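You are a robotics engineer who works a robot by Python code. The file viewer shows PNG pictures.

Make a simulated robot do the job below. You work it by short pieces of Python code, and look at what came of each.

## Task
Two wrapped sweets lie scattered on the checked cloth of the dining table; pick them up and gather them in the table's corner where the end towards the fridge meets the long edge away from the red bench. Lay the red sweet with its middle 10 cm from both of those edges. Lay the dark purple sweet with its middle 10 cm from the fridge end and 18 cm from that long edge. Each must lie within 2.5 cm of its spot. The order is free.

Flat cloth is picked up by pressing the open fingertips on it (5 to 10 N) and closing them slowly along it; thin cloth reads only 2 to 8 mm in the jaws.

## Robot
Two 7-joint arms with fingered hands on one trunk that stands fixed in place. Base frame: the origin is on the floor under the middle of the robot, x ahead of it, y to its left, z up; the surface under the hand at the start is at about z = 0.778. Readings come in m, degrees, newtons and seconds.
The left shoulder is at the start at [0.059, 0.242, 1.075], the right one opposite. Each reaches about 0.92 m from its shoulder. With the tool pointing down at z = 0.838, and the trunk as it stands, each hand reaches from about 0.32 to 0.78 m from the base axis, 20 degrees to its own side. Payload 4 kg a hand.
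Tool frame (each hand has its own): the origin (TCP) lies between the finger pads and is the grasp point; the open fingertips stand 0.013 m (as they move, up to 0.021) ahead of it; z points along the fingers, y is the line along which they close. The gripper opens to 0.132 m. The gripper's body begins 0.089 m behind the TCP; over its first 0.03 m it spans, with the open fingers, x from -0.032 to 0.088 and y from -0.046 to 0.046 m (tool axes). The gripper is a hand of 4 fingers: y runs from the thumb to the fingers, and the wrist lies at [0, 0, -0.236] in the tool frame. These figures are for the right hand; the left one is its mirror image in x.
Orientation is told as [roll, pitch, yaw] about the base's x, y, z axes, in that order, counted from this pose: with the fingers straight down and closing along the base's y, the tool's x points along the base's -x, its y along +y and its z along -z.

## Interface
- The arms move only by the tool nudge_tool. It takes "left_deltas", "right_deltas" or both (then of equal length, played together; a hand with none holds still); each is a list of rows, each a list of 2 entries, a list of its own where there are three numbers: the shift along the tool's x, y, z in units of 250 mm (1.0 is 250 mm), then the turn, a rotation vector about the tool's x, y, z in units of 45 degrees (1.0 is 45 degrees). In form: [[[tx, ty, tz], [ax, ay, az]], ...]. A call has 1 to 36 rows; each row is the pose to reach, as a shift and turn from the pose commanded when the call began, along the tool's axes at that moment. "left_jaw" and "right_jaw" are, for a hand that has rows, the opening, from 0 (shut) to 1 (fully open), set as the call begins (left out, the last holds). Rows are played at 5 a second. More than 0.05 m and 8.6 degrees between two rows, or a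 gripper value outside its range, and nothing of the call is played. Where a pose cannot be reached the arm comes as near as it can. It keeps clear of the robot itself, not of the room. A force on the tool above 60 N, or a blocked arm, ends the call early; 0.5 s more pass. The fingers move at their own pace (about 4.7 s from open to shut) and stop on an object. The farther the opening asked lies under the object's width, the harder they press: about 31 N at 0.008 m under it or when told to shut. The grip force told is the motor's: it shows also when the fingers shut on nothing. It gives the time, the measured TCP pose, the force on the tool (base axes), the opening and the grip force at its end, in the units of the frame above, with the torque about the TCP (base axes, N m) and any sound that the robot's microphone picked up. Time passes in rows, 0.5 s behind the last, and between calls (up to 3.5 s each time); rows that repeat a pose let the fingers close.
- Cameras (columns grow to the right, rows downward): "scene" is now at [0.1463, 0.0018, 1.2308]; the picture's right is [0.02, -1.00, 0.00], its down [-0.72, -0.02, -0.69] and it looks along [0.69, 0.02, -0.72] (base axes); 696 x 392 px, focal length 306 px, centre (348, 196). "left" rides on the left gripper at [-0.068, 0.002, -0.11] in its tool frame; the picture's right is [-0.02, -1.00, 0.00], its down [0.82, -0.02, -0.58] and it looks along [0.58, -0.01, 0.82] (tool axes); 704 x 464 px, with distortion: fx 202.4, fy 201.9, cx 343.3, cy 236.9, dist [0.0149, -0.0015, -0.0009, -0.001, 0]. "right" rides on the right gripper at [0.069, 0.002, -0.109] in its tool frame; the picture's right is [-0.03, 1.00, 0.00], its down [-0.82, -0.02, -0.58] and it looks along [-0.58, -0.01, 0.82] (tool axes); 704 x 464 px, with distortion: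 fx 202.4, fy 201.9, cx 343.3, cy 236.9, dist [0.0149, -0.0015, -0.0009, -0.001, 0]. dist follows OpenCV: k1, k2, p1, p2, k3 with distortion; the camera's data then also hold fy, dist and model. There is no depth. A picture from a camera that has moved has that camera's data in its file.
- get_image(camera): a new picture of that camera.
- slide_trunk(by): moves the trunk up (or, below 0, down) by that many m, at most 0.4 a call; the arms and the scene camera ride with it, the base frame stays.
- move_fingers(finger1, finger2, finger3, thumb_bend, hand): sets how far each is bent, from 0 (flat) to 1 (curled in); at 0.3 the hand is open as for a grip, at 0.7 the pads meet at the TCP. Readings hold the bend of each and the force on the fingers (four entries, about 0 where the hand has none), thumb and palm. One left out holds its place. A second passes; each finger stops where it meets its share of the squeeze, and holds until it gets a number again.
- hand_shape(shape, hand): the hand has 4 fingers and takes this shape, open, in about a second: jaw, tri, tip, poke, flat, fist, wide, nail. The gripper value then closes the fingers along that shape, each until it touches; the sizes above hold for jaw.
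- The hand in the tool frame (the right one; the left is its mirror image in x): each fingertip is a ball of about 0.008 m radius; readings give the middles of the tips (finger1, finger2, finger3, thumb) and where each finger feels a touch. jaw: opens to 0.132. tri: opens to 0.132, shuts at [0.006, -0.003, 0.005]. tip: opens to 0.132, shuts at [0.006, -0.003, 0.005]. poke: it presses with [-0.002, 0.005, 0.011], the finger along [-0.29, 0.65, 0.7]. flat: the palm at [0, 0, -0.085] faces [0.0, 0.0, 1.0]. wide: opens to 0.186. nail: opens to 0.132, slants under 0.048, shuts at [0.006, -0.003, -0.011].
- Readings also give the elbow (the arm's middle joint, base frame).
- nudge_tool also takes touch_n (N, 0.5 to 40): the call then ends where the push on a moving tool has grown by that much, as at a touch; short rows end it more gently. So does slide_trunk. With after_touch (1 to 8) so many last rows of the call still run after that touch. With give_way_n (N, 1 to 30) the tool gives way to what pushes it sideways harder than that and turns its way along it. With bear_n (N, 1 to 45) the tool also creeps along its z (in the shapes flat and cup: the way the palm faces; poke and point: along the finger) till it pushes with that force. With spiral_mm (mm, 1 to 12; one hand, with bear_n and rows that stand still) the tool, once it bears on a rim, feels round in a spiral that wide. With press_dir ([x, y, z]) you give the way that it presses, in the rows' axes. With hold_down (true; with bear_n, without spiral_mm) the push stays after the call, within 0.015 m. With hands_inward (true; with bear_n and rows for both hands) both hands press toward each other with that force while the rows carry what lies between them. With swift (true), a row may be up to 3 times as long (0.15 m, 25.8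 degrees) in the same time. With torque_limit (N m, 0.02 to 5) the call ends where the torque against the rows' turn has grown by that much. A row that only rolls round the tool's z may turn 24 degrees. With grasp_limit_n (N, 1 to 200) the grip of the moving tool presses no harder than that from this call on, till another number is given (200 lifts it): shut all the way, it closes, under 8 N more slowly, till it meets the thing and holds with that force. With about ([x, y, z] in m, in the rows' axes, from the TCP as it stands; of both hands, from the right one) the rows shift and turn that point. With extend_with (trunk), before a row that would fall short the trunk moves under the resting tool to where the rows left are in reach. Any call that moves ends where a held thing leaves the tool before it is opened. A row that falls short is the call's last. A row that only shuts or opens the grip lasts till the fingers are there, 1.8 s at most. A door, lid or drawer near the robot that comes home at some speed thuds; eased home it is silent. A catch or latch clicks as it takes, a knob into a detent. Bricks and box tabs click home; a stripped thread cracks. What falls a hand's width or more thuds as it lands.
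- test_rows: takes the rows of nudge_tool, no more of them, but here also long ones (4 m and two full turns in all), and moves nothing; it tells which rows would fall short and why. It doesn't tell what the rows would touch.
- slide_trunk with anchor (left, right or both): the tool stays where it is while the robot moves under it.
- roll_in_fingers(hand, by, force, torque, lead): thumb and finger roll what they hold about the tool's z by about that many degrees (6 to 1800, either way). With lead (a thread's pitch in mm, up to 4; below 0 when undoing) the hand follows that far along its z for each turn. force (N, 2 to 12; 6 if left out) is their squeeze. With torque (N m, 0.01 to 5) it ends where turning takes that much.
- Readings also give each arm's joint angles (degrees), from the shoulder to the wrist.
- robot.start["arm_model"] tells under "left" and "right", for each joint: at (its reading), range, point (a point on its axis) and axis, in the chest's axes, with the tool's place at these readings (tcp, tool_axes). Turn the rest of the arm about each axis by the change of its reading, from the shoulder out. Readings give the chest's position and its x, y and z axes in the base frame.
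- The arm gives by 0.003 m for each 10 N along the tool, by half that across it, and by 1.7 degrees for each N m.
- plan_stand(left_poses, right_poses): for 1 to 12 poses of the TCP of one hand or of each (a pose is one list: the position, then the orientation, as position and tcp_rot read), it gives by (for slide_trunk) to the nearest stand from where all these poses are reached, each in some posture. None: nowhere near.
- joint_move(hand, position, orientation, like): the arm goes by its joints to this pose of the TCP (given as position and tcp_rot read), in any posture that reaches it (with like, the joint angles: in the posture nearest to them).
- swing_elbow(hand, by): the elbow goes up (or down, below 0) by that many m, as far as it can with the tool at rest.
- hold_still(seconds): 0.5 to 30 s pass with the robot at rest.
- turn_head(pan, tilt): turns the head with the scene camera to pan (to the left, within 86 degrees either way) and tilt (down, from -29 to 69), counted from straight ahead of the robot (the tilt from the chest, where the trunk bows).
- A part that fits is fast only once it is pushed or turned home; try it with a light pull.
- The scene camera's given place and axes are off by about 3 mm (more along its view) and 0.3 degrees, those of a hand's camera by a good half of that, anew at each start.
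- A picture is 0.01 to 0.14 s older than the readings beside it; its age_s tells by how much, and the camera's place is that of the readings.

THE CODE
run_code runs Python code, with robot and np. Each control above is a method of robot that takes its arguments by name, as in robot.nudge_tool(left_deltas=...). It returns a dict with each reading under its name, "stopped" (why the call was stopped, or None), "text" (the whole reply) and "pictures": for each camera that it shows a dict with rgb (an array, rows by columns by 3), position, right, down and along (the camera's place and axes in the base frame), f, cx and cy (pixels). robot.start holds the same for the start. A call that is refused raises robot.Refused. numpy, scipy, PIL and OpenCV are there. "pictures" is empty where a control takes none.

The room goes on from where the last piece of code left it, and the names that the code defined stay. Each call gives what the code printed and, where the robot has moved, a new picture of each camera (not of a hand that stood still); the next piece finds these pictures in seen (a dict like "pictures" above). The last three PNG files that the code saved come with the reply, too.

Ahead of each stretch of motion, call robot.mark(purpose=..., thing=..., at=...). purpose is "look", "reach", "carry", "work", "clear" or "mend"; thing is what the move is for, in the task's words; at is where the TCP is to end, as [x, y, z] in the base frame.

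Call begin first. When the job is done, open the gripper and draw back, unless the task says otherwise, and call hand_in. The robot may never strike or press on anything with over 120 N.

Request:
begin()

```text
The code runs in /workdir/runs/start0.
clock: 0.0
left_position: [0.5373, 0.3911, 0.9783]
left_tcp_rot: [0.0, 0.1, -0.1]
left_force: [0.3, 0.4, 0.5]
left_torque: [-0.01, 0.0, 0.01]
left_gripper_width: 0.1319
left_grasp_force: 0.0
left_shape: jaw
left_bend: [0.3, 0.3, 0.3, 0.3]
left_finger forces: [0.0, 0.0, 0.0, 0.0, 0.0, 0.1]
left_fingertips: [[-0.0179, 0.0739, 0.0052], [0.018, 0.0739, 0.0048], [0.0184, -0.0739, 0.0053], [-0.0186, -0.0742, 0.006]]
left_joint angles: [95.6, 57.6, -62.2, 91.3, -91.2, 115.2, -57.0]
left_elbow: [0.2687, 0.5267, 1.0769]
right_position: [0.5423, -0.0417, 0.9749]
right_tcp_rot: [0.0, 0.0, 0.0]
right_force: [-0.3, 0.2, -0.2]
right_torque: [0.01, 0.0, 0.0]
right_gripper_width: 0.1317
right_grasp_force: 0.1
right_shape: jaw
right_bend: [0.3, 0.3, 0.3, 0.3]
right_finger forces: [0.1, 0.0, 0.0, 0.0, 0.1, 0.1]
right_fingertips: [[0.0181, 0.0741, 0.0055], [-0.0185, 0.0742, 0.0051], [-0.0185, -0.0744, 0.0055], [0.0178, -0.074, 0.0048]]
right_joint angles: [96.7, 15.2, -64.1, 85.8, 85.9, -115.2, -20.7]
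right_elbow: [0.4077, -0.3083, 1.0779]
trunk travel left (down, up): [-0.303, 0.452]
chest position: [0.0401, -0.0001, 1.0764]
chest axes: [[0.9884, -0.0002, -0.1516], [0.0002, 1.0, 0.0], [0.1516, 0.0, 0.9884]]
head pan, tilt: [1.3, 46.3]
at 0 s; pictures: scene, right, left
```

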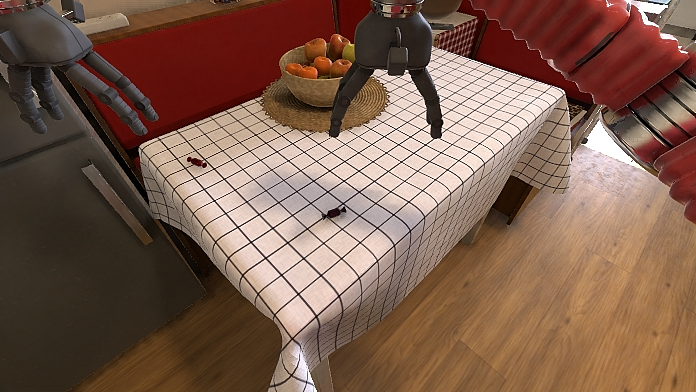

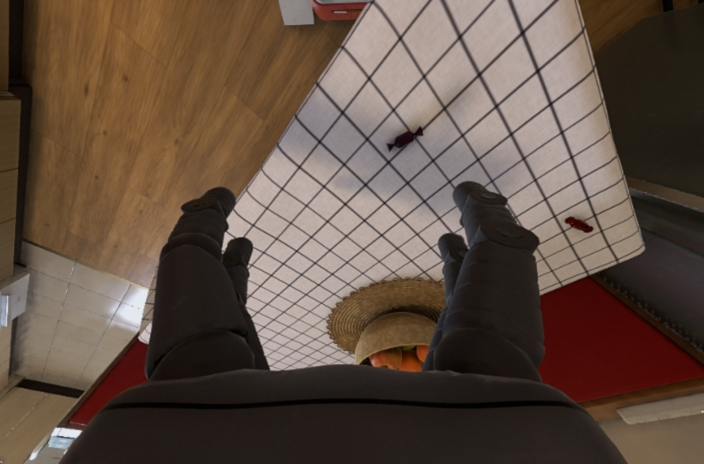

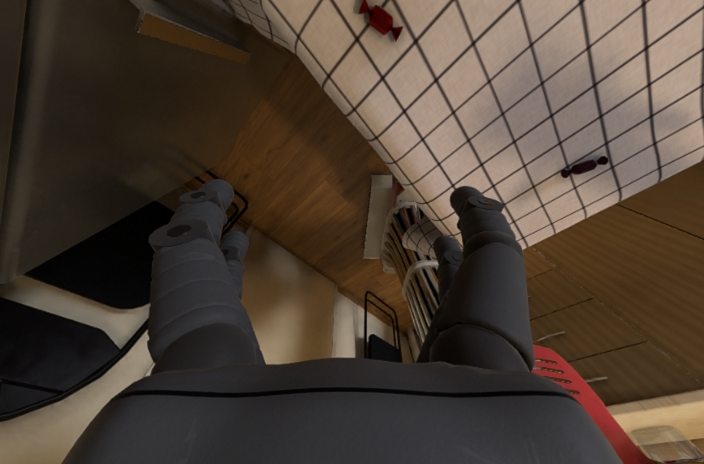

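```python
import cv2, json
from PIL import Image
S=robot.start
print(S.keys())
for k,p in S['pictures'].items():
    print(k,{a:(b if a!='rgb' else b.shape) for a,b in p.items()})
    Image.fromarray(p['rgb']).resize((p['rgb'].shape[1]*2,p['rgb'].shape[0]*2),Image.LANCZOS).save(f'{k}0.png')
print(S['arm_model'])
```

```text
dict_keys(['stopped', 'text', 'clock', 'left_position', 'left_tcp_rot', 'left_force', 'left_torque', 'left_gripper_width', 'left_grasp_force', 'left_shape', 'left_bend', 'left_finger forces', 'left_fingertips', 'left_joint angles', 'left_elbow', 'right_position', 'right_tcp_rot', 'right_force', 'right_torque', 'right_gripper_width', 'right_grasp_force', 'right_shape', 'right_bend', 'right_finger forces', 'right_fingertips', 'right_joint angles', 'right_elbow', 'trunk travel left (down, up)', 'chest position', 'chest axes', 'head pan, tilt', 'pictures', 'arm_model'])
scene {'position': array([0.1463, 0.0018, 1.2308]), 'right': array([ 0.022 , -0.9998,  0.    ]), 'down': array([-0.724 , -0.0159, -0.6896]), 'along': array([ 0.6894,  0.0151, -0.7242]), 'f': 306.1, 'cx': 348.0, 'cy': 196.0, 'age_s': 0.047, 'rgb': (392, 696, 3)}
right {'position': array([ 0.4757, -0.0393,  1.0839]), 'right': array([ 2.470e-02,  9.997e-01, -6.000e-04]), 'down': array([ 0.817 , -0.0199,  0.5764]), 'along': array([ 0.5762, -0.0148, -0.8172]), 'f': 202.4, 'cx': 343.3, 'cy': 236.9, 'fy': 201.9, 'dist': array([ 0.0149, -0.0015, -0.0009, -0.001 ,  0.    ]), 'model': 'radial', 'age_s': 0.032, 'rgb': (464, 704, 3)}
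left {'position': array([0.6081, 0.392 , 1.0884]), 'right': array([ 2.380e-02, -9.997e-01,  3.000e-04]), 'down': array([-0.8161, -0.0193,  0.5775]), 'along': array([-0.5774, -0.014 , -0.8164]), 'f': 202.4, 'cx': 343.3, 'cy': 236.9, 'fy': 201.9, 'dist': array([ 0.0149, -0.0015, -0.0009, -0.001 ,  0.    ]), 'model': 'radial', 'age_s': 0.024, 'rgb': (464, 704, 3)}
{'left': {'at': [95.64, 57.56, -62.23, 91.27, -91.16, 115.22, -56.95], 'range': [[-66.0, 170.0], [-23.0, 147.0], [-147.0, 147.0], [2.0, 144.0], [-164.0, 164.0], [-115.0, 115.0], [-172.0, 172.0]], 'point': [[0.0186, 0.1704, 0.0014], [0.0186, 0.2423, 0.0014], [0.0752, 0.3319, 0.007], [0.2288, 0.5261, 0.0368], [0.3173, 0.5003, 0.0948], [0.4693, 0.3909, 0.2139], [0.4776, 0.3908, 0.1595]], 'axis': [[0.0, -1.0, 0.0], [-0.0993, 0.0, 0.9951], [-0.5337, -0.844, -0.0533], [0.4791, -0.2499, -0.8414], [-0.6849, 0.4932, -0.5364], [0.5392, 0.8382, 0.0822], [-0.1516, 0.0006, 0.9884]], 'slides': [False, False, False, False, False, False, False], 'tcp': [0.5051, 0.3907, -0.0197], 'tool_axes': [[-0.9884, 0.0001, -0.1516], [0.0002, 1.0, -0.0006], [0.1516, -0.0006, -0.9884]]}, 'right': {'at': [96.71, 15.15, -64.05, 85.81, 85.92, -115.21, -20.69], 'range': [[-66.0, 170.0], [-23.0, 147.0], [-147.0, 147.0], [2.0, 144.0], [-164.0, 164.0], [-115.0, 115.0], [-172.0, 172.0]], 'point': [[0.0186, -0.1705, 0.0014], [0.0186, -0.2424, 0.0014], [0.1203, -0.2702, 0.0134], [0.3631, -0.3081, 0.0558], [0.4185, -0.2297, 0.1073], [0.4743, -0.0418, 0.2115], [0.4826, -0.0418, 0.1571]], 'axis': [[0.0, -1.0, 0.0], [0.1179, 0.0, -0.993], [0.9585, -0.2614, 0.1138], [-0.2195, -0.4224, 0.8794], [0.2514, 0.8465, 0.4693], [0.9246, -0.3534, 0.1421], [0.1518, -0.0002, -0.9884]], 'slides': [False, False, False, False, False, False, False], 'tcp': [0.5101, -0.0419,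 -0.0221], 'tool_axes': [[-0.9884, 0.0, -0.1518], [0.0, 1.0, -0.0002], [0.1518, -0.0002, -0.9884]]}}
at 0 s; pictures: scene0.png, right0.png, left0.png
```

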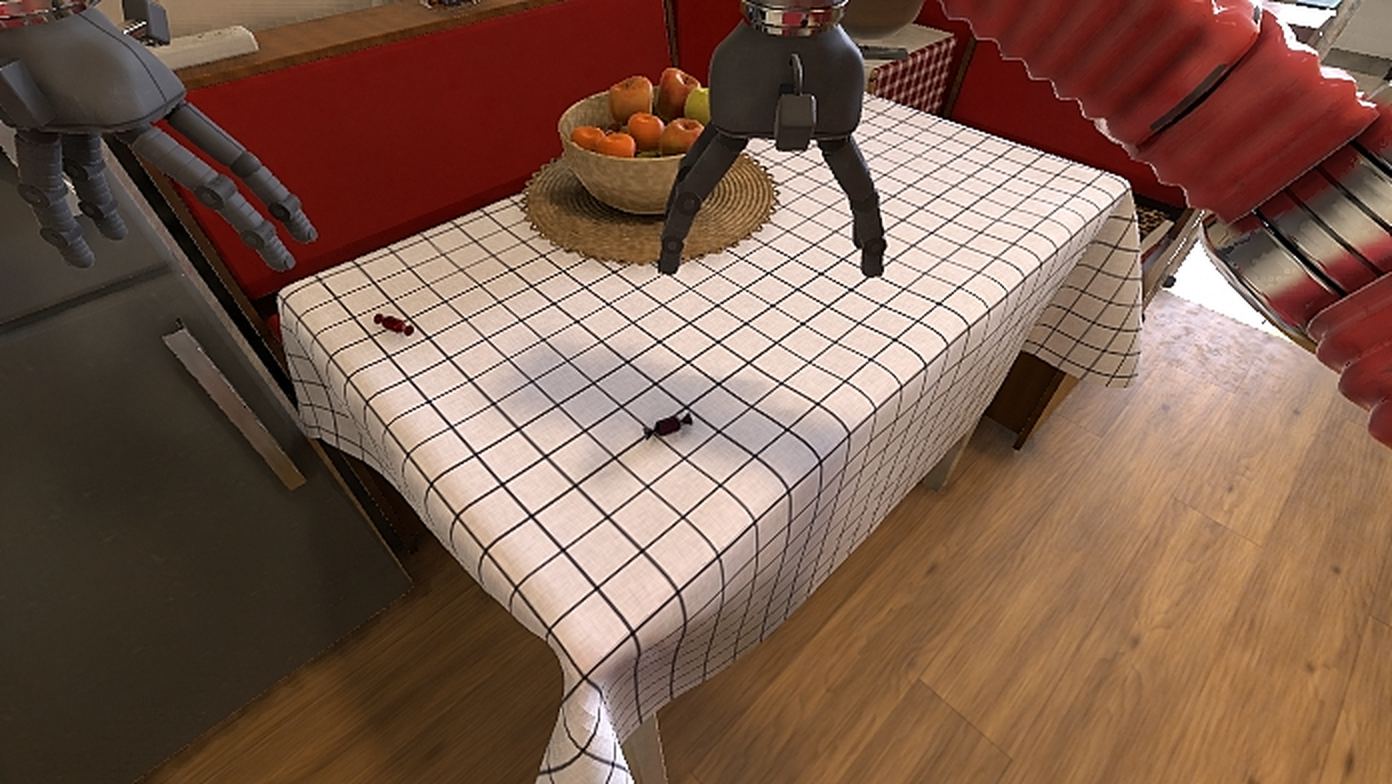

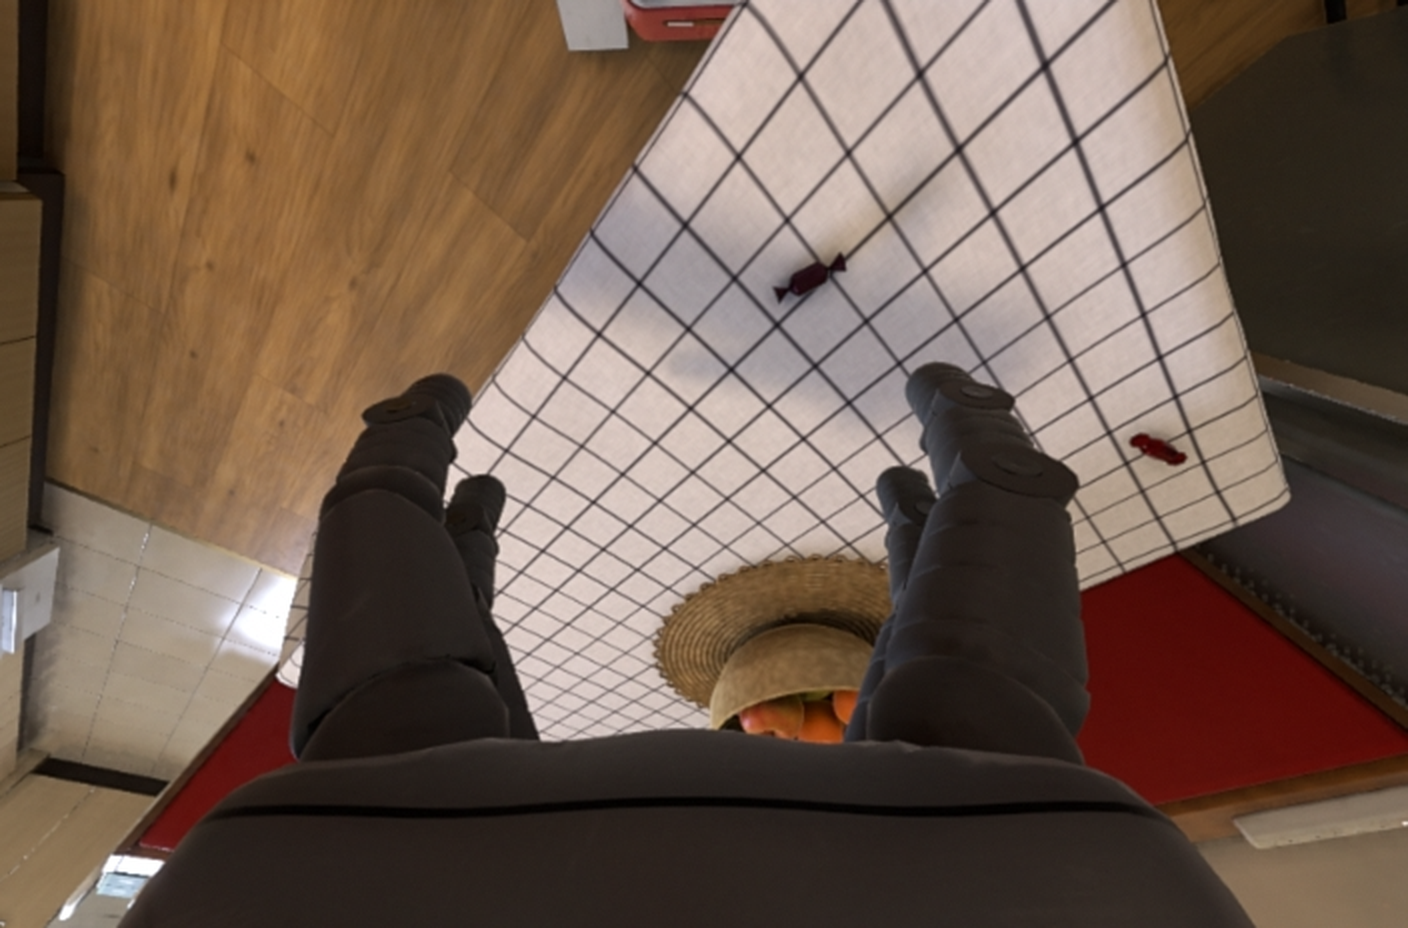

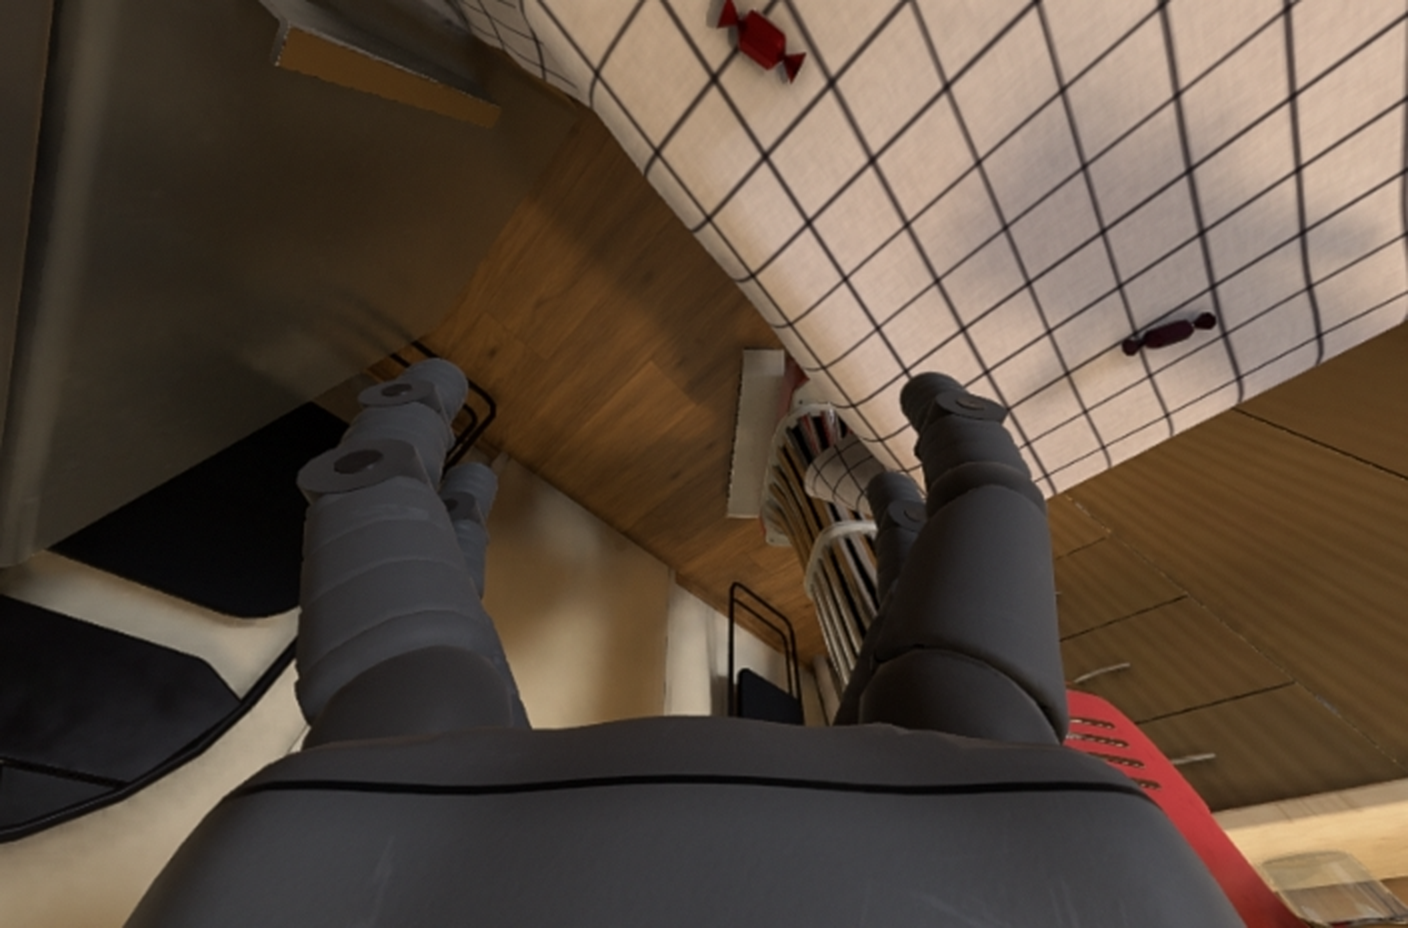

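```python
def proj(p,P):
    P=np.asarray(P,float)
    d=P-p['position']
    x=d@p['right'];y=d@p['down'];z=d@p['along']
    z=np.where(z<1e-3,1e-3,z)
    x=x/z;y=y/z
    if 'dist' in p:
        k1,k2,p1,p2,k3=p['dist']
        r2=np.minimum(x*x+y*y,8)
        rad=1+k1*r2+k2*r2**2+k3*r2**3
        x,y=x*rad+2*p1*x*y+p2*(r2+2*x*x), y*rad+p1*(r2+2*y*y)+2*p2*x*y
    return np.stack([p['f']*x+p['cx'],p.get('fy',p['f'])*y+p['cy']],-1)
def ray(p,u,v):
    K=np.array([[p['f'],0,p['cx']],[0,p.get('fy',p['f']),p['cy']],[0,0,1]])
    x,y=cv2.undistortPoints(np.array([[[u,v]]],float),K,p.get('dist',np.zeros(5)))[0,0]
    d=x*p['right']+y*p['down']+p['along']
    return d/np.linalg.norm(d)
def onz(p,u,v,z=0.778):
    d=ray(p,u,v);return p['position']+d*(z-p['position'][2])/d[2]
def tri(obs):
    A=np.zeros((3,3));b=np.zeros(3)
    for p,u,v in obs:
        d=ray(p,u,v);M=np.eye(3)-np.outer(d,d);A+=M;b+=M@p['position']
    X=np.linalg.solve(A,b)
    return X,[np.round(proj(p,X)-[u,v],1) for p,u,v in obs]
def ortho(p,x0=0.2,x1=1.1,y0=-0.45,y1=0.6,s=1000,z=0.778,grid=0.1):
    xs=x1-np.arange(int((x1-x0)*s))/s; ys=y1-np.arange(int((y1-y0)*s))/s
    X,Y=np.meshgrid(xs,ys,indexing='ij')
    uv=proj(p,np.stack([X,Y,np.full_like(X,z)],-1)).astype(np.float32)
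    im=cv2.remap(p['rgb'],uv[...,0],uv[...,1],cv2.INTER_CUBIC)
    if grid:
        for x in np.arange(np.ceil(x0/grid)*grid,x1,grid):
            r=int(round((x1-x)*s));cv2.line(im,(0,r),(im.shape[1],r),(0,200,255),1);cv2.putText(im,f'{x:.2f}',(2,r-2),0,0.45,(0,255,0),1)
        for y in np.arange(np.ceil(y0/grid)*grid,y1,grid):
            c=int(round((y1-y)*s));cv2.line(im,(c,0),(c,im.shape[0]),(0,200,255),1);cv2.putText(im,f'{y:.2f}',(c+2,12),0,0.45,(0,255,0),1)
    return im
P0=S['pictures']
for k in P0: Image.fromarray(ortho(P0[k])).save(f'o_{k}.png')
print('red',tri([(P0['scene'],197,162),(P0['right'],579,224.5),(P0['left'],380.5,20)]))
print('purple',tri([(P0['scene'],333.5,212.5),(P0['right'],404.5,139),(P0['left'],584,166.5)]))
```

```text
red (array([0.66908229, 0.35440403, 0.7861987 ]), [array([-0.8, -0.5]), array([-1.3, -0.4]), array([0.4, 0.3])])
purple (array([0.5270094 , 0.03957908, 0.78527742]), [array([-0.9, -0.3]), array([-1.3, -0.3]), array([-0. ,  0.1])])
at 0 s; pictures: o_scene.png, o_right.png, o_left.png
```

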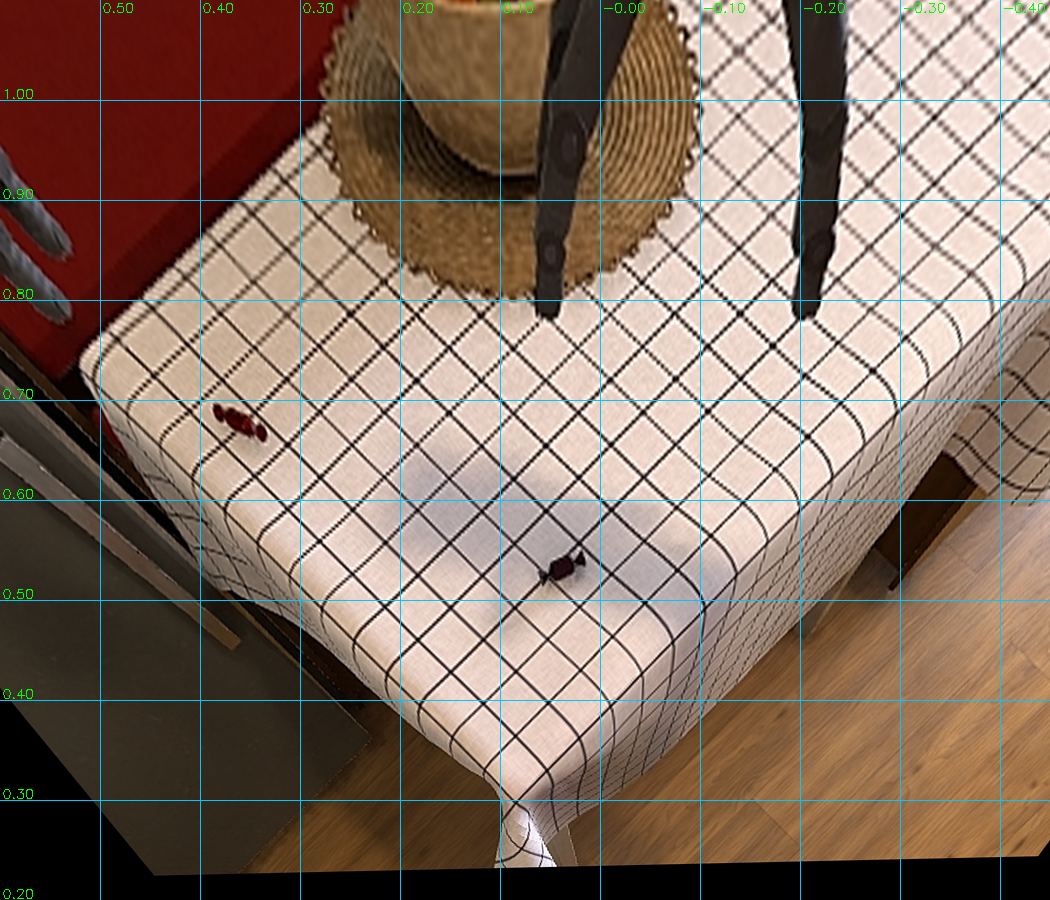

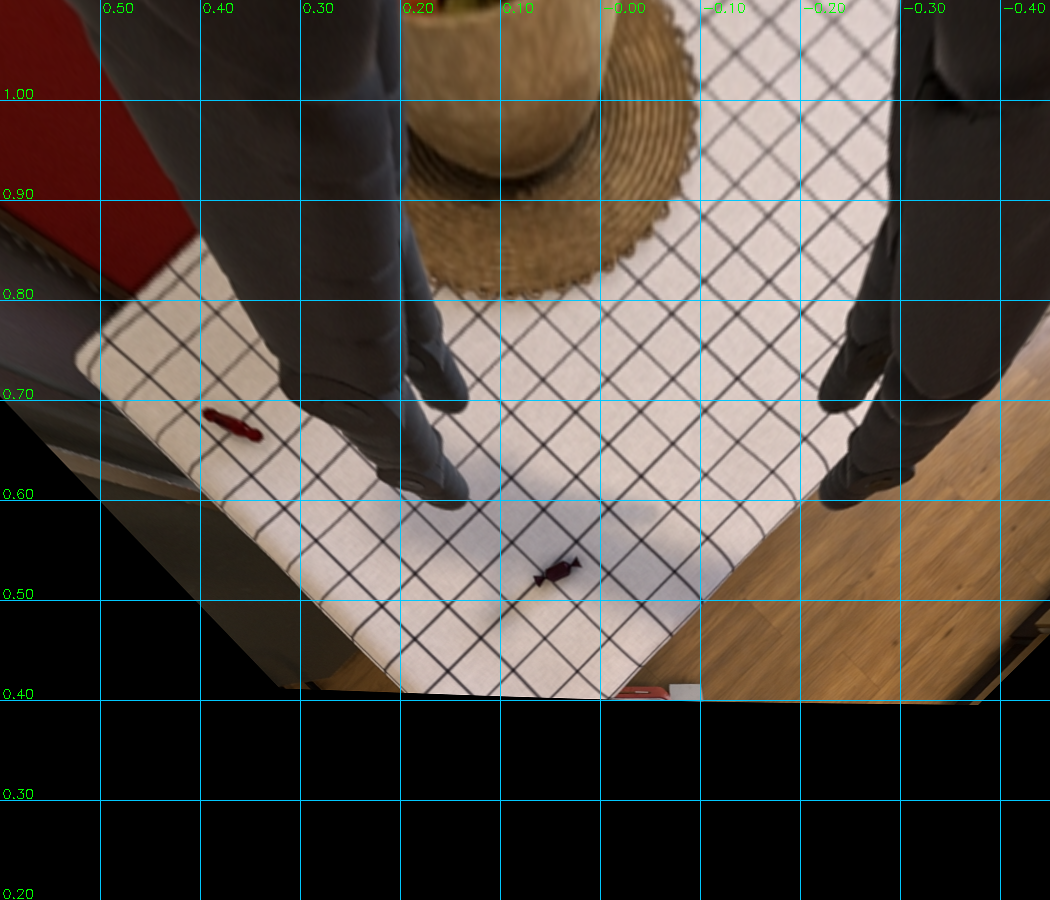

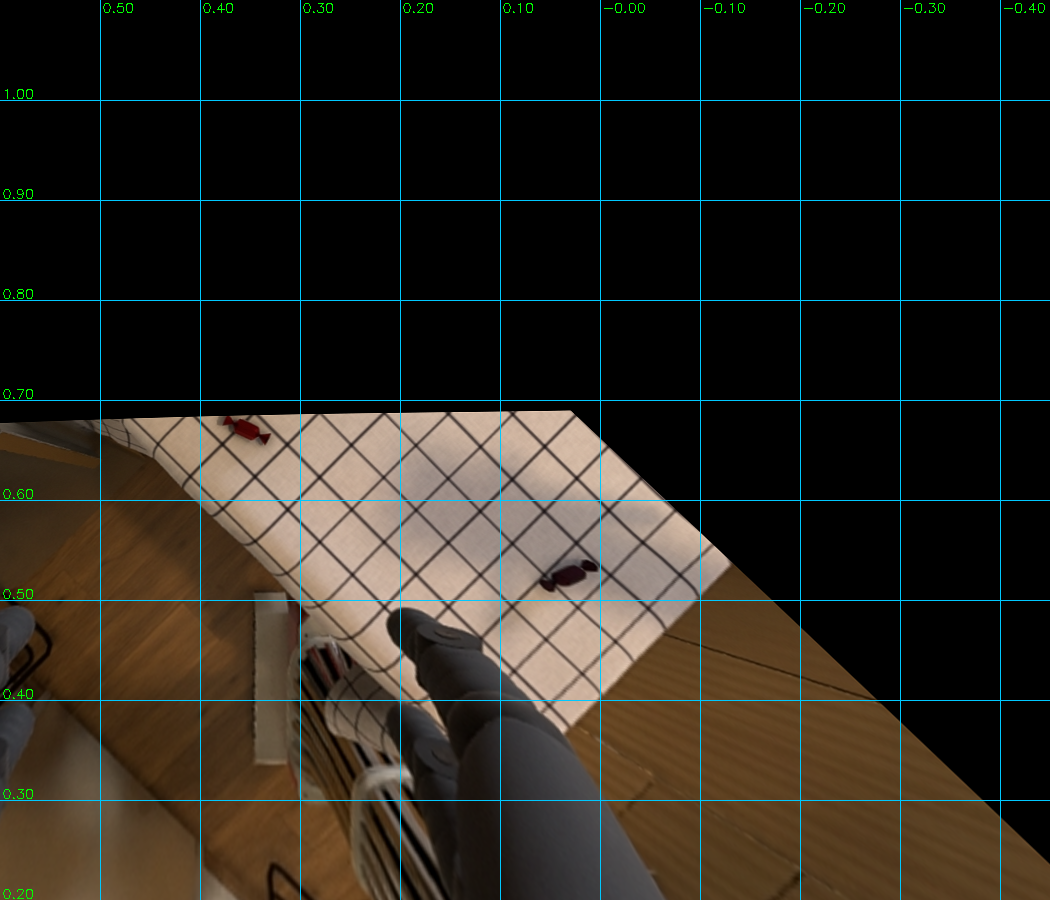

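```python
def ortho2(p,o,eu,ev,ur,vr,s=2000,z=0.778):
    us=ur[0]+np.arange(int((ur[1]-ur[0])*s))/s; vs=vr[0]+np.arange(int((vr[1]-vr[0])*s))/s
    V,U=np.meshgrid(vs,us,indexing='ij')
    XY=np.asarray(o)+U[...,None]*eu+V[...,None]*ev
    uv=proj(p,np.concatenate([XY,np.full(U.shape+(1,),z)],-1)).astype(np.float32)
    return cv2.remap(p['rgb'],uv[...,0],uv[...,1],cv2.INTER_CUBIC)
def edgepts(p,a,b,n=25,w=0.025):
    a=np.array(a);b=np.array(b);t=(b-a)/np.linalg.norm(b-a);nn=np.array([-t[1],t[0]])
    out=[]
    for f in np.linspace(0,1,n):
        c=a+(b-a)*f
        im=ortho2(p,c,nn,t,(-w,w),(-0.004,0.004)).astype(float)[...,2].mean(0)
        g=np.abs(np.gradient(cv2.GaussianBlur(im[None],(0,0),2)[0]))
        i=g.argmax();out.append(c+nn*(i/2000-w))
    return np.array(out)
def fit(pts):
    keep=np.ones(len(pts),bool)
    for _ in range(4):
        c=pts[keep].mean(0);t=np.linalg.svd(pts[keep]-c)[2][0];n=np.array([-t[1],t[0]]);r=(pts-c)@n
        keep=np.abs(r)<max(0.0015,2*r[keep].std())
    if t[0]<0:t=-t
    return c,t,np.degrees(np.arctan2(t[1],t[0])),r[keep].std()
E1=fit(edgepts(P0['right'],(0.42,0.205),(0.72,0.505)));print('end R',E1)
E2=fit(edgepts(P0['right'],(0.41,-0.02),(0.59,-0.195)));print('long R',E2)
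E3=fit(edgepts(P0['left'],(0.38,0.02),(0.53,-0.123)));print('long L',E3)
E4=fit(edgepts(P0['scene'],(0.78,0.49),(0.96,0.295)));print('far long S',E4)
for nm,(u,v) in {'farR':(565,91),'farL':(139,146),'near':(292,338)}.items(): print(nm,onz(P0['scene'],u,v))
ims=[]
for c in [(0.669,0.3544),(0.527,0.0396)]:
    ims.append(np.hstack([ortho2(P0[k],c,np.array([0,-1]),np.array([-1,0]),(-.05,.05),(-.05,.05),s=4000,z=0.786) for k in P0]))
Image.fromarray(np.vstack(ims)).save('sw.png')
eu=np.array([1,-1])/2**.5; ev=np.array([1,1])/2**.5
ims=[]
for k in P0:
    im=ortho2(P0[k],(0.30,0.085),eu,-ev,(-0.08,0.3),(-0.4,0.08),s=1400)
    cv2.line(im,(112,0),(112,1000),(0,255,0),1);cv2.line(im,(0,560),(1000,560),(0,255,0),1)
    ims.append(im)
Image.fromarray(np.hstack(ims)).save('corner.png')
```

```text
end R (array([0.56876611, 0.35861484]), array([0.70486216, 0.7093443 ]), np.float64(45.18159040301747), np.float64(0.000417300975737352))
long R (array([ 0.4983533 , -0.10332186]), array([ 0.73332685, -0.67987627]), np.float64(-42.83397485740531), np.float64(0.0010236721482040582))
long L (array([ 0.45552441, -0.05094992]), array([ 0.71166829, -0.70251565]), np.float64(-44.62918533946776), np.float64(0.00032612888176311426))
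far long S (array([0.86598976, 0.39632228]), array([ 0.705753  , -0.70845798]), np.float64(-45.1095901488536), np.float64(0.0006060610307948542))
farR [ 1.03151561 -0.63723899  0.778     ]
farL [0.7331753  0.52033833 0.778     ]
near [0.29787333 0.08447278 0.778     ]
at 0 s; pictures: sw.png, corner.png
```

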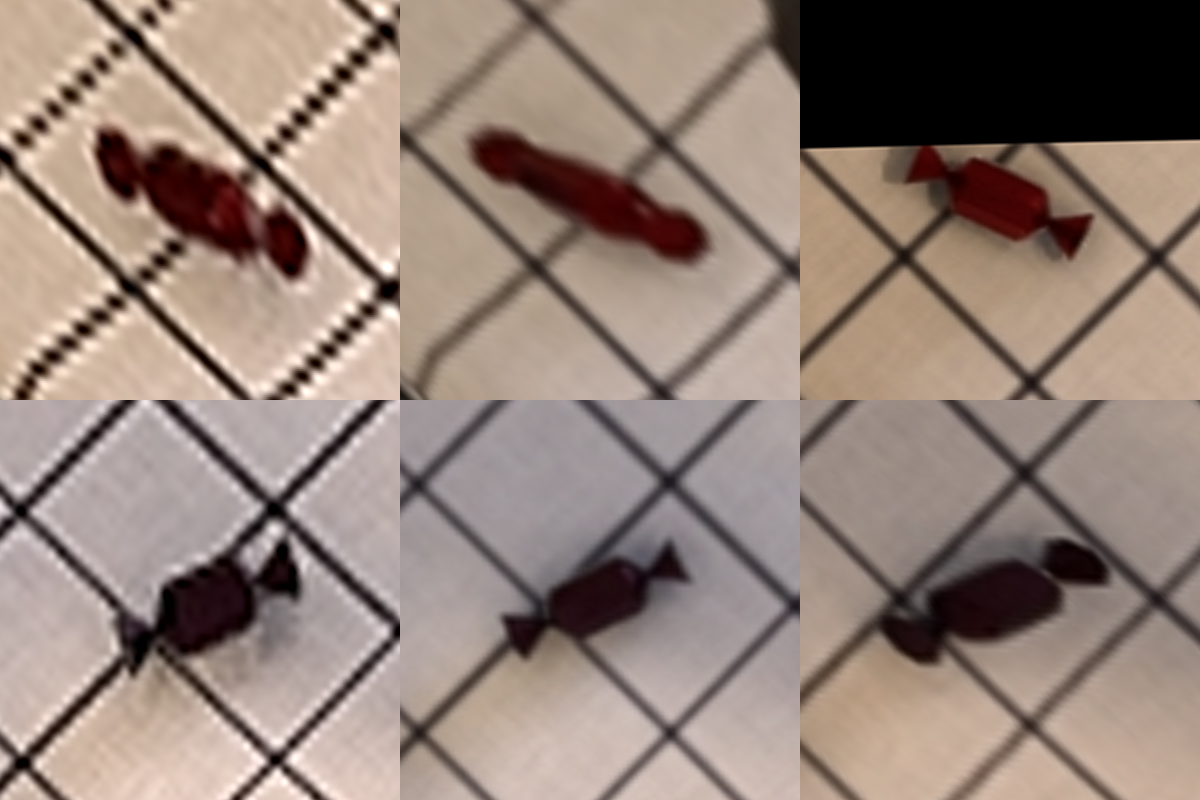

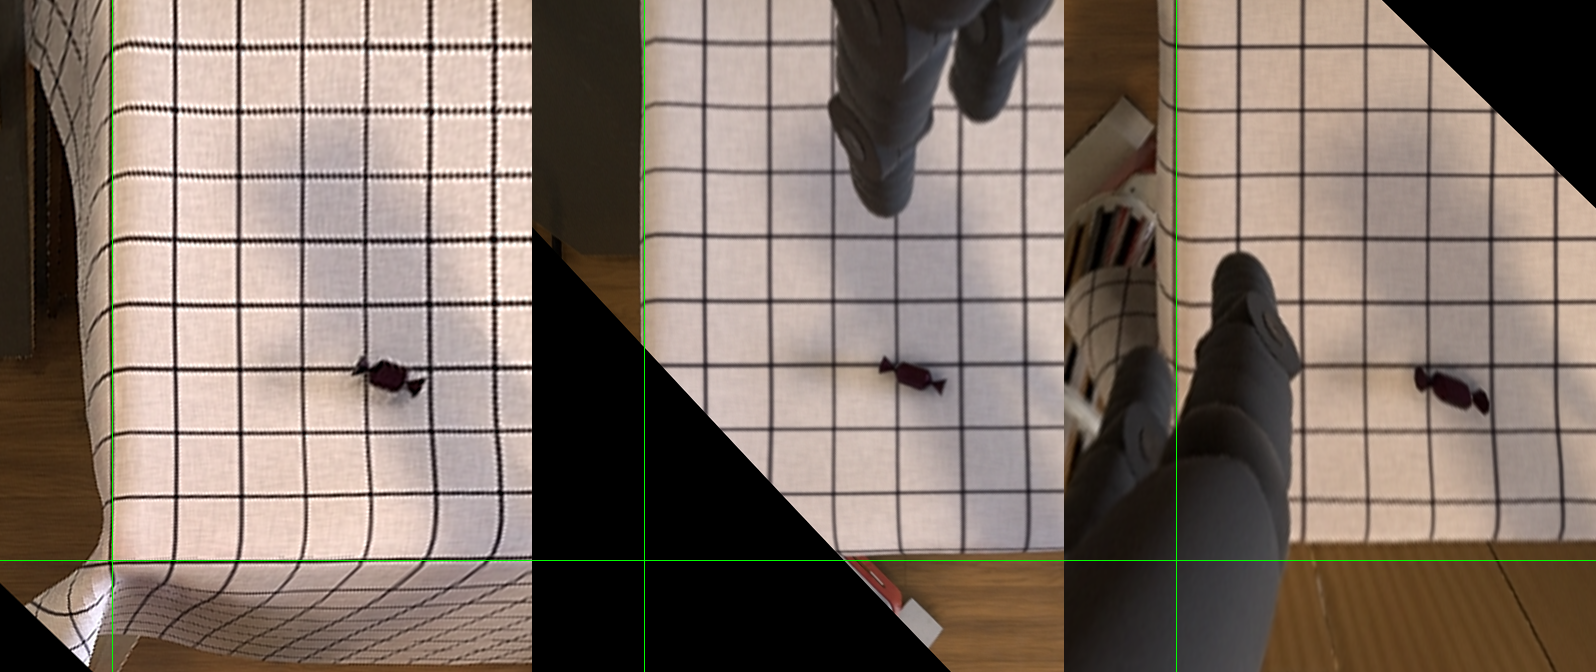

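```python
from scipy.spatial.transform import Rotation as Rot
R0=np.diag([-1.,1,-1])
def Rof(rpy): return Rot.from_euler('xyz',rpy,degrees=True).as_matrix()@R0
corner=np.array([0.30,0.085])-0.006*eu+0.004*ev
T_red=corner+0.10*eu+0.10*ev; T_pur=corner+0.10*eu+0.18*ev
print(corner,T_red,T_pur)
last=S
def pose(h): return np.array(last[h+'_position']),Rof(last[h+'_tcp_rot'])
def torows(h,poses,start=None):
    p0,Ra=start or pose(h)
    return [[list(Ra.T@(np.array(p)-p0)/0.25),list(Rot.from_matrix(Ra.T@R).as_rotvec(degrees=True)/45)] for p,R in poses]
def ease(n):
    t=np.arange(1,n+1)/n; return 0.5-0.5*np.cos(np.pi*t)
def bez(ctrl,s):
    c=[np.array(x,float) for x in ctrl]
    while len(c)>1: c=[a+(b-a)*s for a,b in zip(c,c[1:])]
    return c[0]
def path(h,ctrl,yaw,n,start=None):
    p0,Ra=start or pose(h); Rb=Rof([0,0,yaw]); rv=Rot.from_matrix(Ra.T@Rb).as_rotvec()
    ss=np.linspace(0,1,300);pts=np.array([bez([p0]+list(ctrl),s) for s in ss])
    L=np.r_[0,np.cumsum(np.linalg.norm(np.diff(pts,axis=0),axis=1))];L/=max(L[-1],1e-9)
    return [(bez([p0]+list(ctrl),np.interp(e,L,ss)),Ra@Rot.from_rotvec(rv*e).as_matrix()) for e in ease(n)]
def show(r,h):
    print('stopped',r['stopped'],'clock',r['clock'])
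    for k in ['position','tcp_rot','force','gripper_width','grasp_force','shape','bend','finger forces','fingertips','joint angles','elbow']: print(' ',k,r.get(h+'_'+k))
for yaw in (-65.3,114.7):
    R=Rof([0,0,yaw])
    ps=[([0.527,0.04,0.84],R),([0.527,0.04,0.78],R),([0.51,0.09,0.83],R),([0.497,0.149,0.78],R),([0.497,0.149,0.85],R),([0.48,-0.15,0.92],R)]
    print(yaw,robot.test_rows(right_deltas=torows('right',ps))['text'])
R=Rof([0,0,66])
ps=[([0.669,0.354,0.84],R),([0.669,0.354,0.78],R),([0.55,0.22,0.85],R),([0.44,0.092,0.78],R),([0.44,0.3,0.92],R)]
print(robot.test_rows(left_deltas=torows('left',ps))['text'])
```

```text
[0.29858579 0.09207107] [0.44000714 0.09207107] [0.49657569 0.14863961]
-65.3 every row is in reach
right fingertips at the last pose, as now bent (base frame): [[0.539, -0.103, 0.917], [0.554, -0.136, 0.917], [0.419, -0.197, 0.917], [0.404, -0.165, 0.917]]
114.7 every row is in reach
right fingertips at the last pose, as now bent (base frame): [[0.419, -0.197, 0.917], [0.404, -0.165, 0.917], [0.539, -0.103, 0.917], [0.554, -0.136, 0.917]]
every row is in reach
left fingertips at the last pose, as now bent (base frame): [[0.379, 0.346, 0.916], [0.365, 0.313, 0.916], [0.5, 0.253, 0.917], [0.515, 0.286, 0.917]]
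at 0 s; pictures: scene
```

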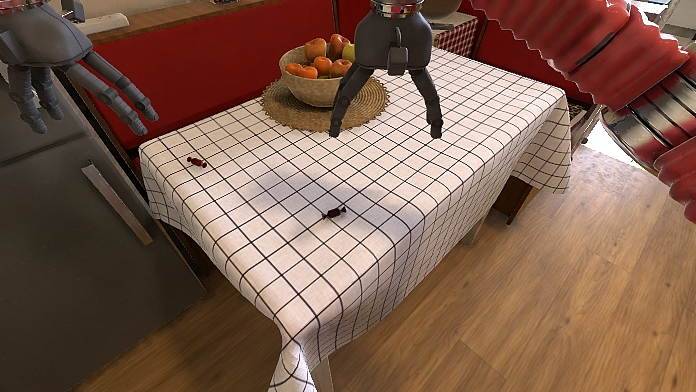

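```python
pur=np.array([0.527,0.0396,0.785]); yawP=-65.3; RP=Rof([0,0,yawP])
g=pur-RP@np.array([0.006,-0.003,0])
robot.mark(purpose='reach',thing='dark purple sweet',at=[float(g[0]),float(g[1]),0.785])
last=robot.hand_shape(shape='nail',hand='right')
ps=path('right',[[g[0],g[1],0.92],[g[0],g[1],0.825]],yawP,16)
last=robot.nudge_tool(right_deltas=torows('right',ps),right_jaw=0.028/0.132)
show(last,'right');print(last['text'])
```

```text
stopped None clock 5.0
  position [0.5312, 0.0351, 0.8272]
  tcp_rot [-0.1, 0.0, -65.4]
  force [-0.2, -0.3, -0.2]
  gripper_width 0.0295
  grasp_force 0.1
  shape nail
  bend [0.66, 0.66, 0.66, 0.52]
  finger forces [0.0, 0.0, 0.0, 0.1, 0.1, 0.0]
  fingertips [[0.0172, 0.0222, -0.0111], [-0.0177, 0.0221, -0.0109], [-0.0186, -0.0218, -0.0106], [0.0177, -0.0222, -0.0104]]
  joint angles [95.1, 9.5, -86.7, 83.9, 86.2, -92.4, 49.6]
  elbow [0.4117, -0.2731, 1.055]
clock: 5.0
left_position: [0.5372, 0.3913, 0.9782]
left_tcp_rot: [0.0, 0.1, -0.1]
left_force: [-1.4, 0.5, -0.2]
left_torque: [0.02, -0.02, 0.01]
left_gripper_width: 0.1319
left_grasp_force: 0.1
left_shape: jaw
left_bend: [0.3, 0.3, 0.3, 0.3]
left_finger forces: [0.1, 0.0, 0.0, 0.0, 0.0, 0.1]
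left_fingertips: [[-0.0179, 0.0739, 0.0052], [0.018, 0.0739, 0.0048], [0.0184, -0.0739, 0.0053], [-0.0186, -0.0742, 0.006]]
left_joint angles: [95.6, 57.5, -62.2, 91.2, -91.1, 115.3, -57.0]
left_elbow: [0.2687, 0.5267, 1.0769]
right_position: [0.5312, 0.0351, 0.8272]
right_tcp_rot: [-0.1, 0.0, -65.4]
right_force: [-0.2, -0.3, -0.2]
right_torque: [-0.03, -0.01, 0.02]
right_gripper_width: 0.0295
right_grasp_force: 0.1
right_shape: nail
right_bend: [0.66, 0.66, 0.66, 0.52]
right_finger forces: [0.0, 0.0, 0.0, 0.1, 0.1, 0.0]
right_fingertips: [[0.0172, 0.0222, -0.0111], [-0.0177, 0.0221, -0.0109], [-0.0186, -0.0218, -0.0106], [0.0177, -0.0222, -0.0104]]
right_joint angles: [95.1, 9.5, -86.7, 83.9, 86.2, -92.4, 49.6]
right_elbow: [0.4117, -0.2731, 1.055]
right joints allow a turn about the tool's z of: [120.0, -220.0]
trunk travel left (down, up): [-0.303, 0.452]
chest position: [0.0401, 0.0, 1.0763]
chest axes: [[0.9884, -0.0001, -0.1516], [0.0001, 1.0, -0.0001], [0.1516, 0.0, 0.9884]]
head pan, tilt: [1.3, 46.3]
at 5 s; pictures: scene, right
```

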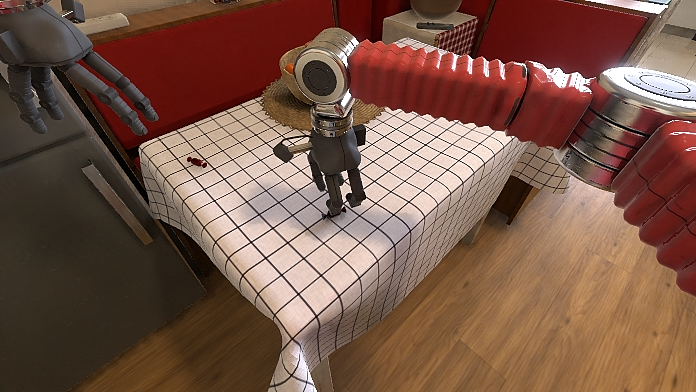

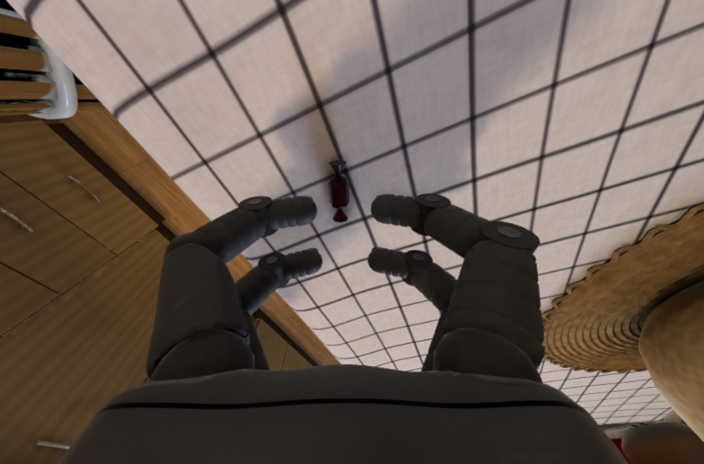

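```python
P1=dict(seen)
p=P1['right']
im=ortho2(p,pur[:2],np.array([0,-1]),np.array([-1,0]),(-.05,.05),(-.05,.05),s=8000,z=0.785)
cv2.drawMarker(im,(400,400),(0,255,0),0,30,1)
crop=cv2.resize(p['rgb'][140:290,270:420],(800,800),interpolation=cv2.INTER_CUBIC)
Image.fromarray((255*(np.hstack([im,crop])/255.)**0.6).astype(np.uint8)).save('a.png')
print(onz(p,339,191,0.785))
print(tri([(p,339,191),(P0['right'],404,138.7),(P0['left'],584,166.5)]))
```

```text
[0.52599529 0.03883573 0.785     ]
(array([0.52662963, 0.03992247, 0.78594706]), [array([ 1.2, -0.4]), array([-0.4, -0.2]), array([0. , 0.5])])
at 5 s; pictures: a.png
```

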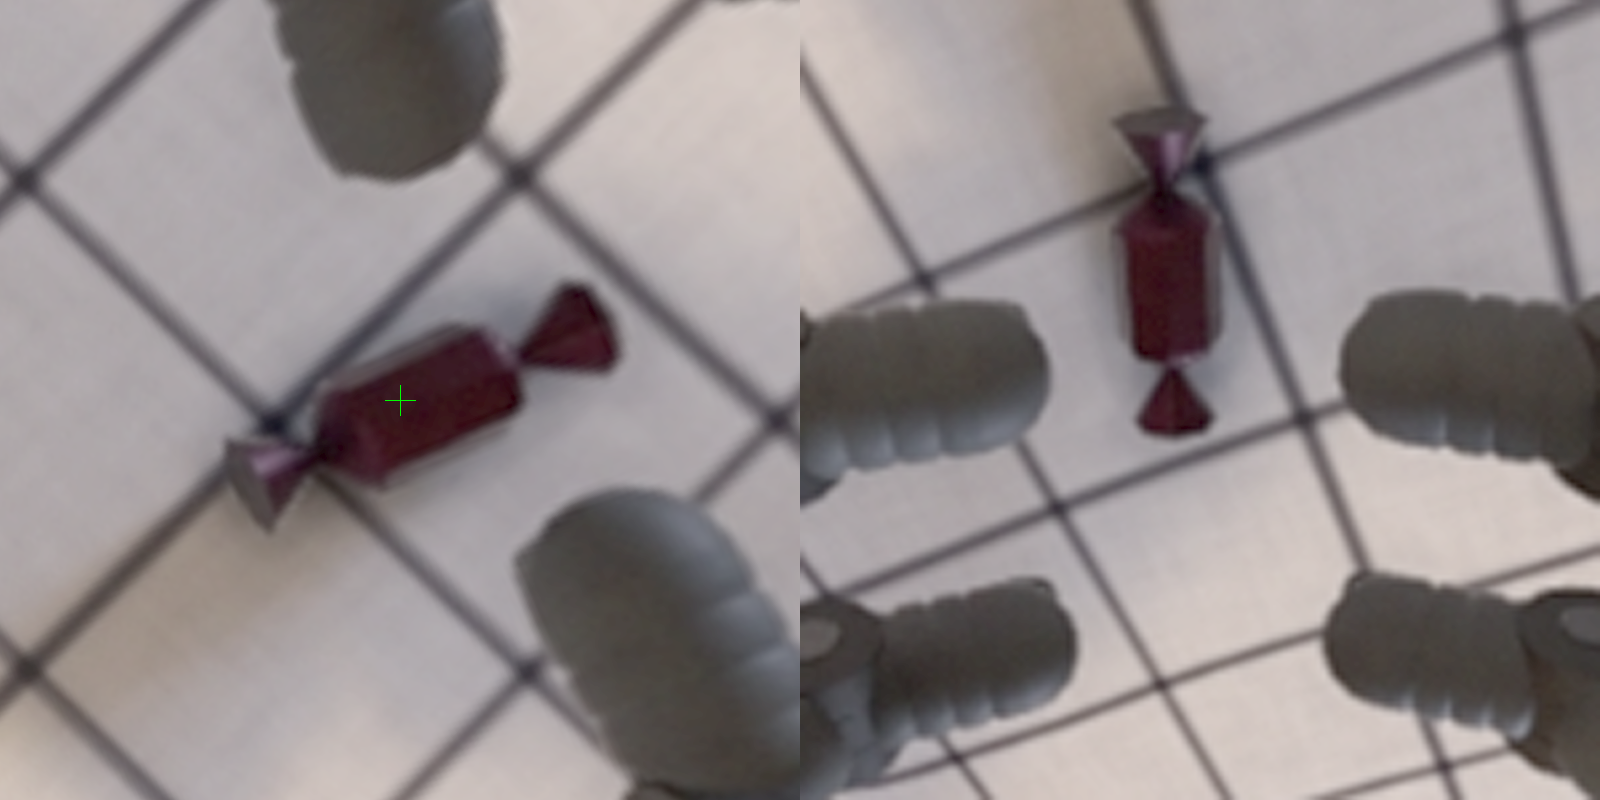

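```python
pur=np.array([0.5265,0.0385,0.785]); yawP=-64.6; RP=Rof([0,0,yawP])
g=pur-RP@np.array([0.0175,0,0])
robot.mark(purpose='reach',thing='dark purple sweet',at=[float(g[0]),float(g[1]),0.776])
ps=path('right',[[g[0],g[1],0.81],[g[0],g[1],0.781]],yawP,6)
last=robot.nudge_tool(right_deltas=torows('right',ps),right_jaw=0.025/0.132)
show(last,'right')
Z=[[0,0,0],[0,0,0]]
last=robot.nudge_tool(right_deltas=[Z]*3,bear_n=3)
show(last,'right')
if last['right_force'][2]>1.5:
    last=robot.nudge_tool(right_deltas=[Z]*3,right_jaw=0,grasp_limit_n=5,bear_n=3)
    show(last,'right')
```

```text
stopped None clock 6.5
  position [0.5346, 0.0245, 0.7813]
  tcp_rot [0.1, -0.2, -64.4]
  force [-0.3, 0.1, 1.0]
  gripper_width 0.0237
  grasp_force 0.1
  shape nail
  bend [0.68, 0.68, 0.68, 0.52]
  finger forces [0.1, 0.1, 0.1, 0.0, 0.1, 0.0]
  fingertips [[0.018, 0.0205, -0.0109], [-0.0179, 0.0199, -0.0111], [-0.0186, -0.0202, -0.011], [0.0178, -0.0207, -0.0113]]
  joint angles [91.1, 11.0, -88.9, 84.2, 82.3, -89.0, 47.6]
  elbow [0.4081, -0.2786, 1.0285]
stopped None clock 7.4
  position [0.5343, 0.0239, 0.7773]
  tcp_rot [0.2, -0.2, -64.4]
  force [0.2, 0.5, 0.4]
  gripper_width 0.0237
  grasp_force 0.1
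  shape nail
  bend [0.68, 0.68, 0.68, 0.52]
  finger forces [0.0, 0.0, 0.0, 0.1, 0.0, 0.0]
  fingertips [[0.018, 0.0205, -0.0109], [-0.0179, 0.0199, -0.0111], [-0.0186, -0.0202, -0.011], [0.0178, -0.0207, -0.0113]]
  joint angles [90.8, 11.0, -89.0, 84.0, 82.1, -88.7, 47.5]
  elbow [0.4078, -0.2778, 1.0251]
at 7 s; pictures: scene, right
```

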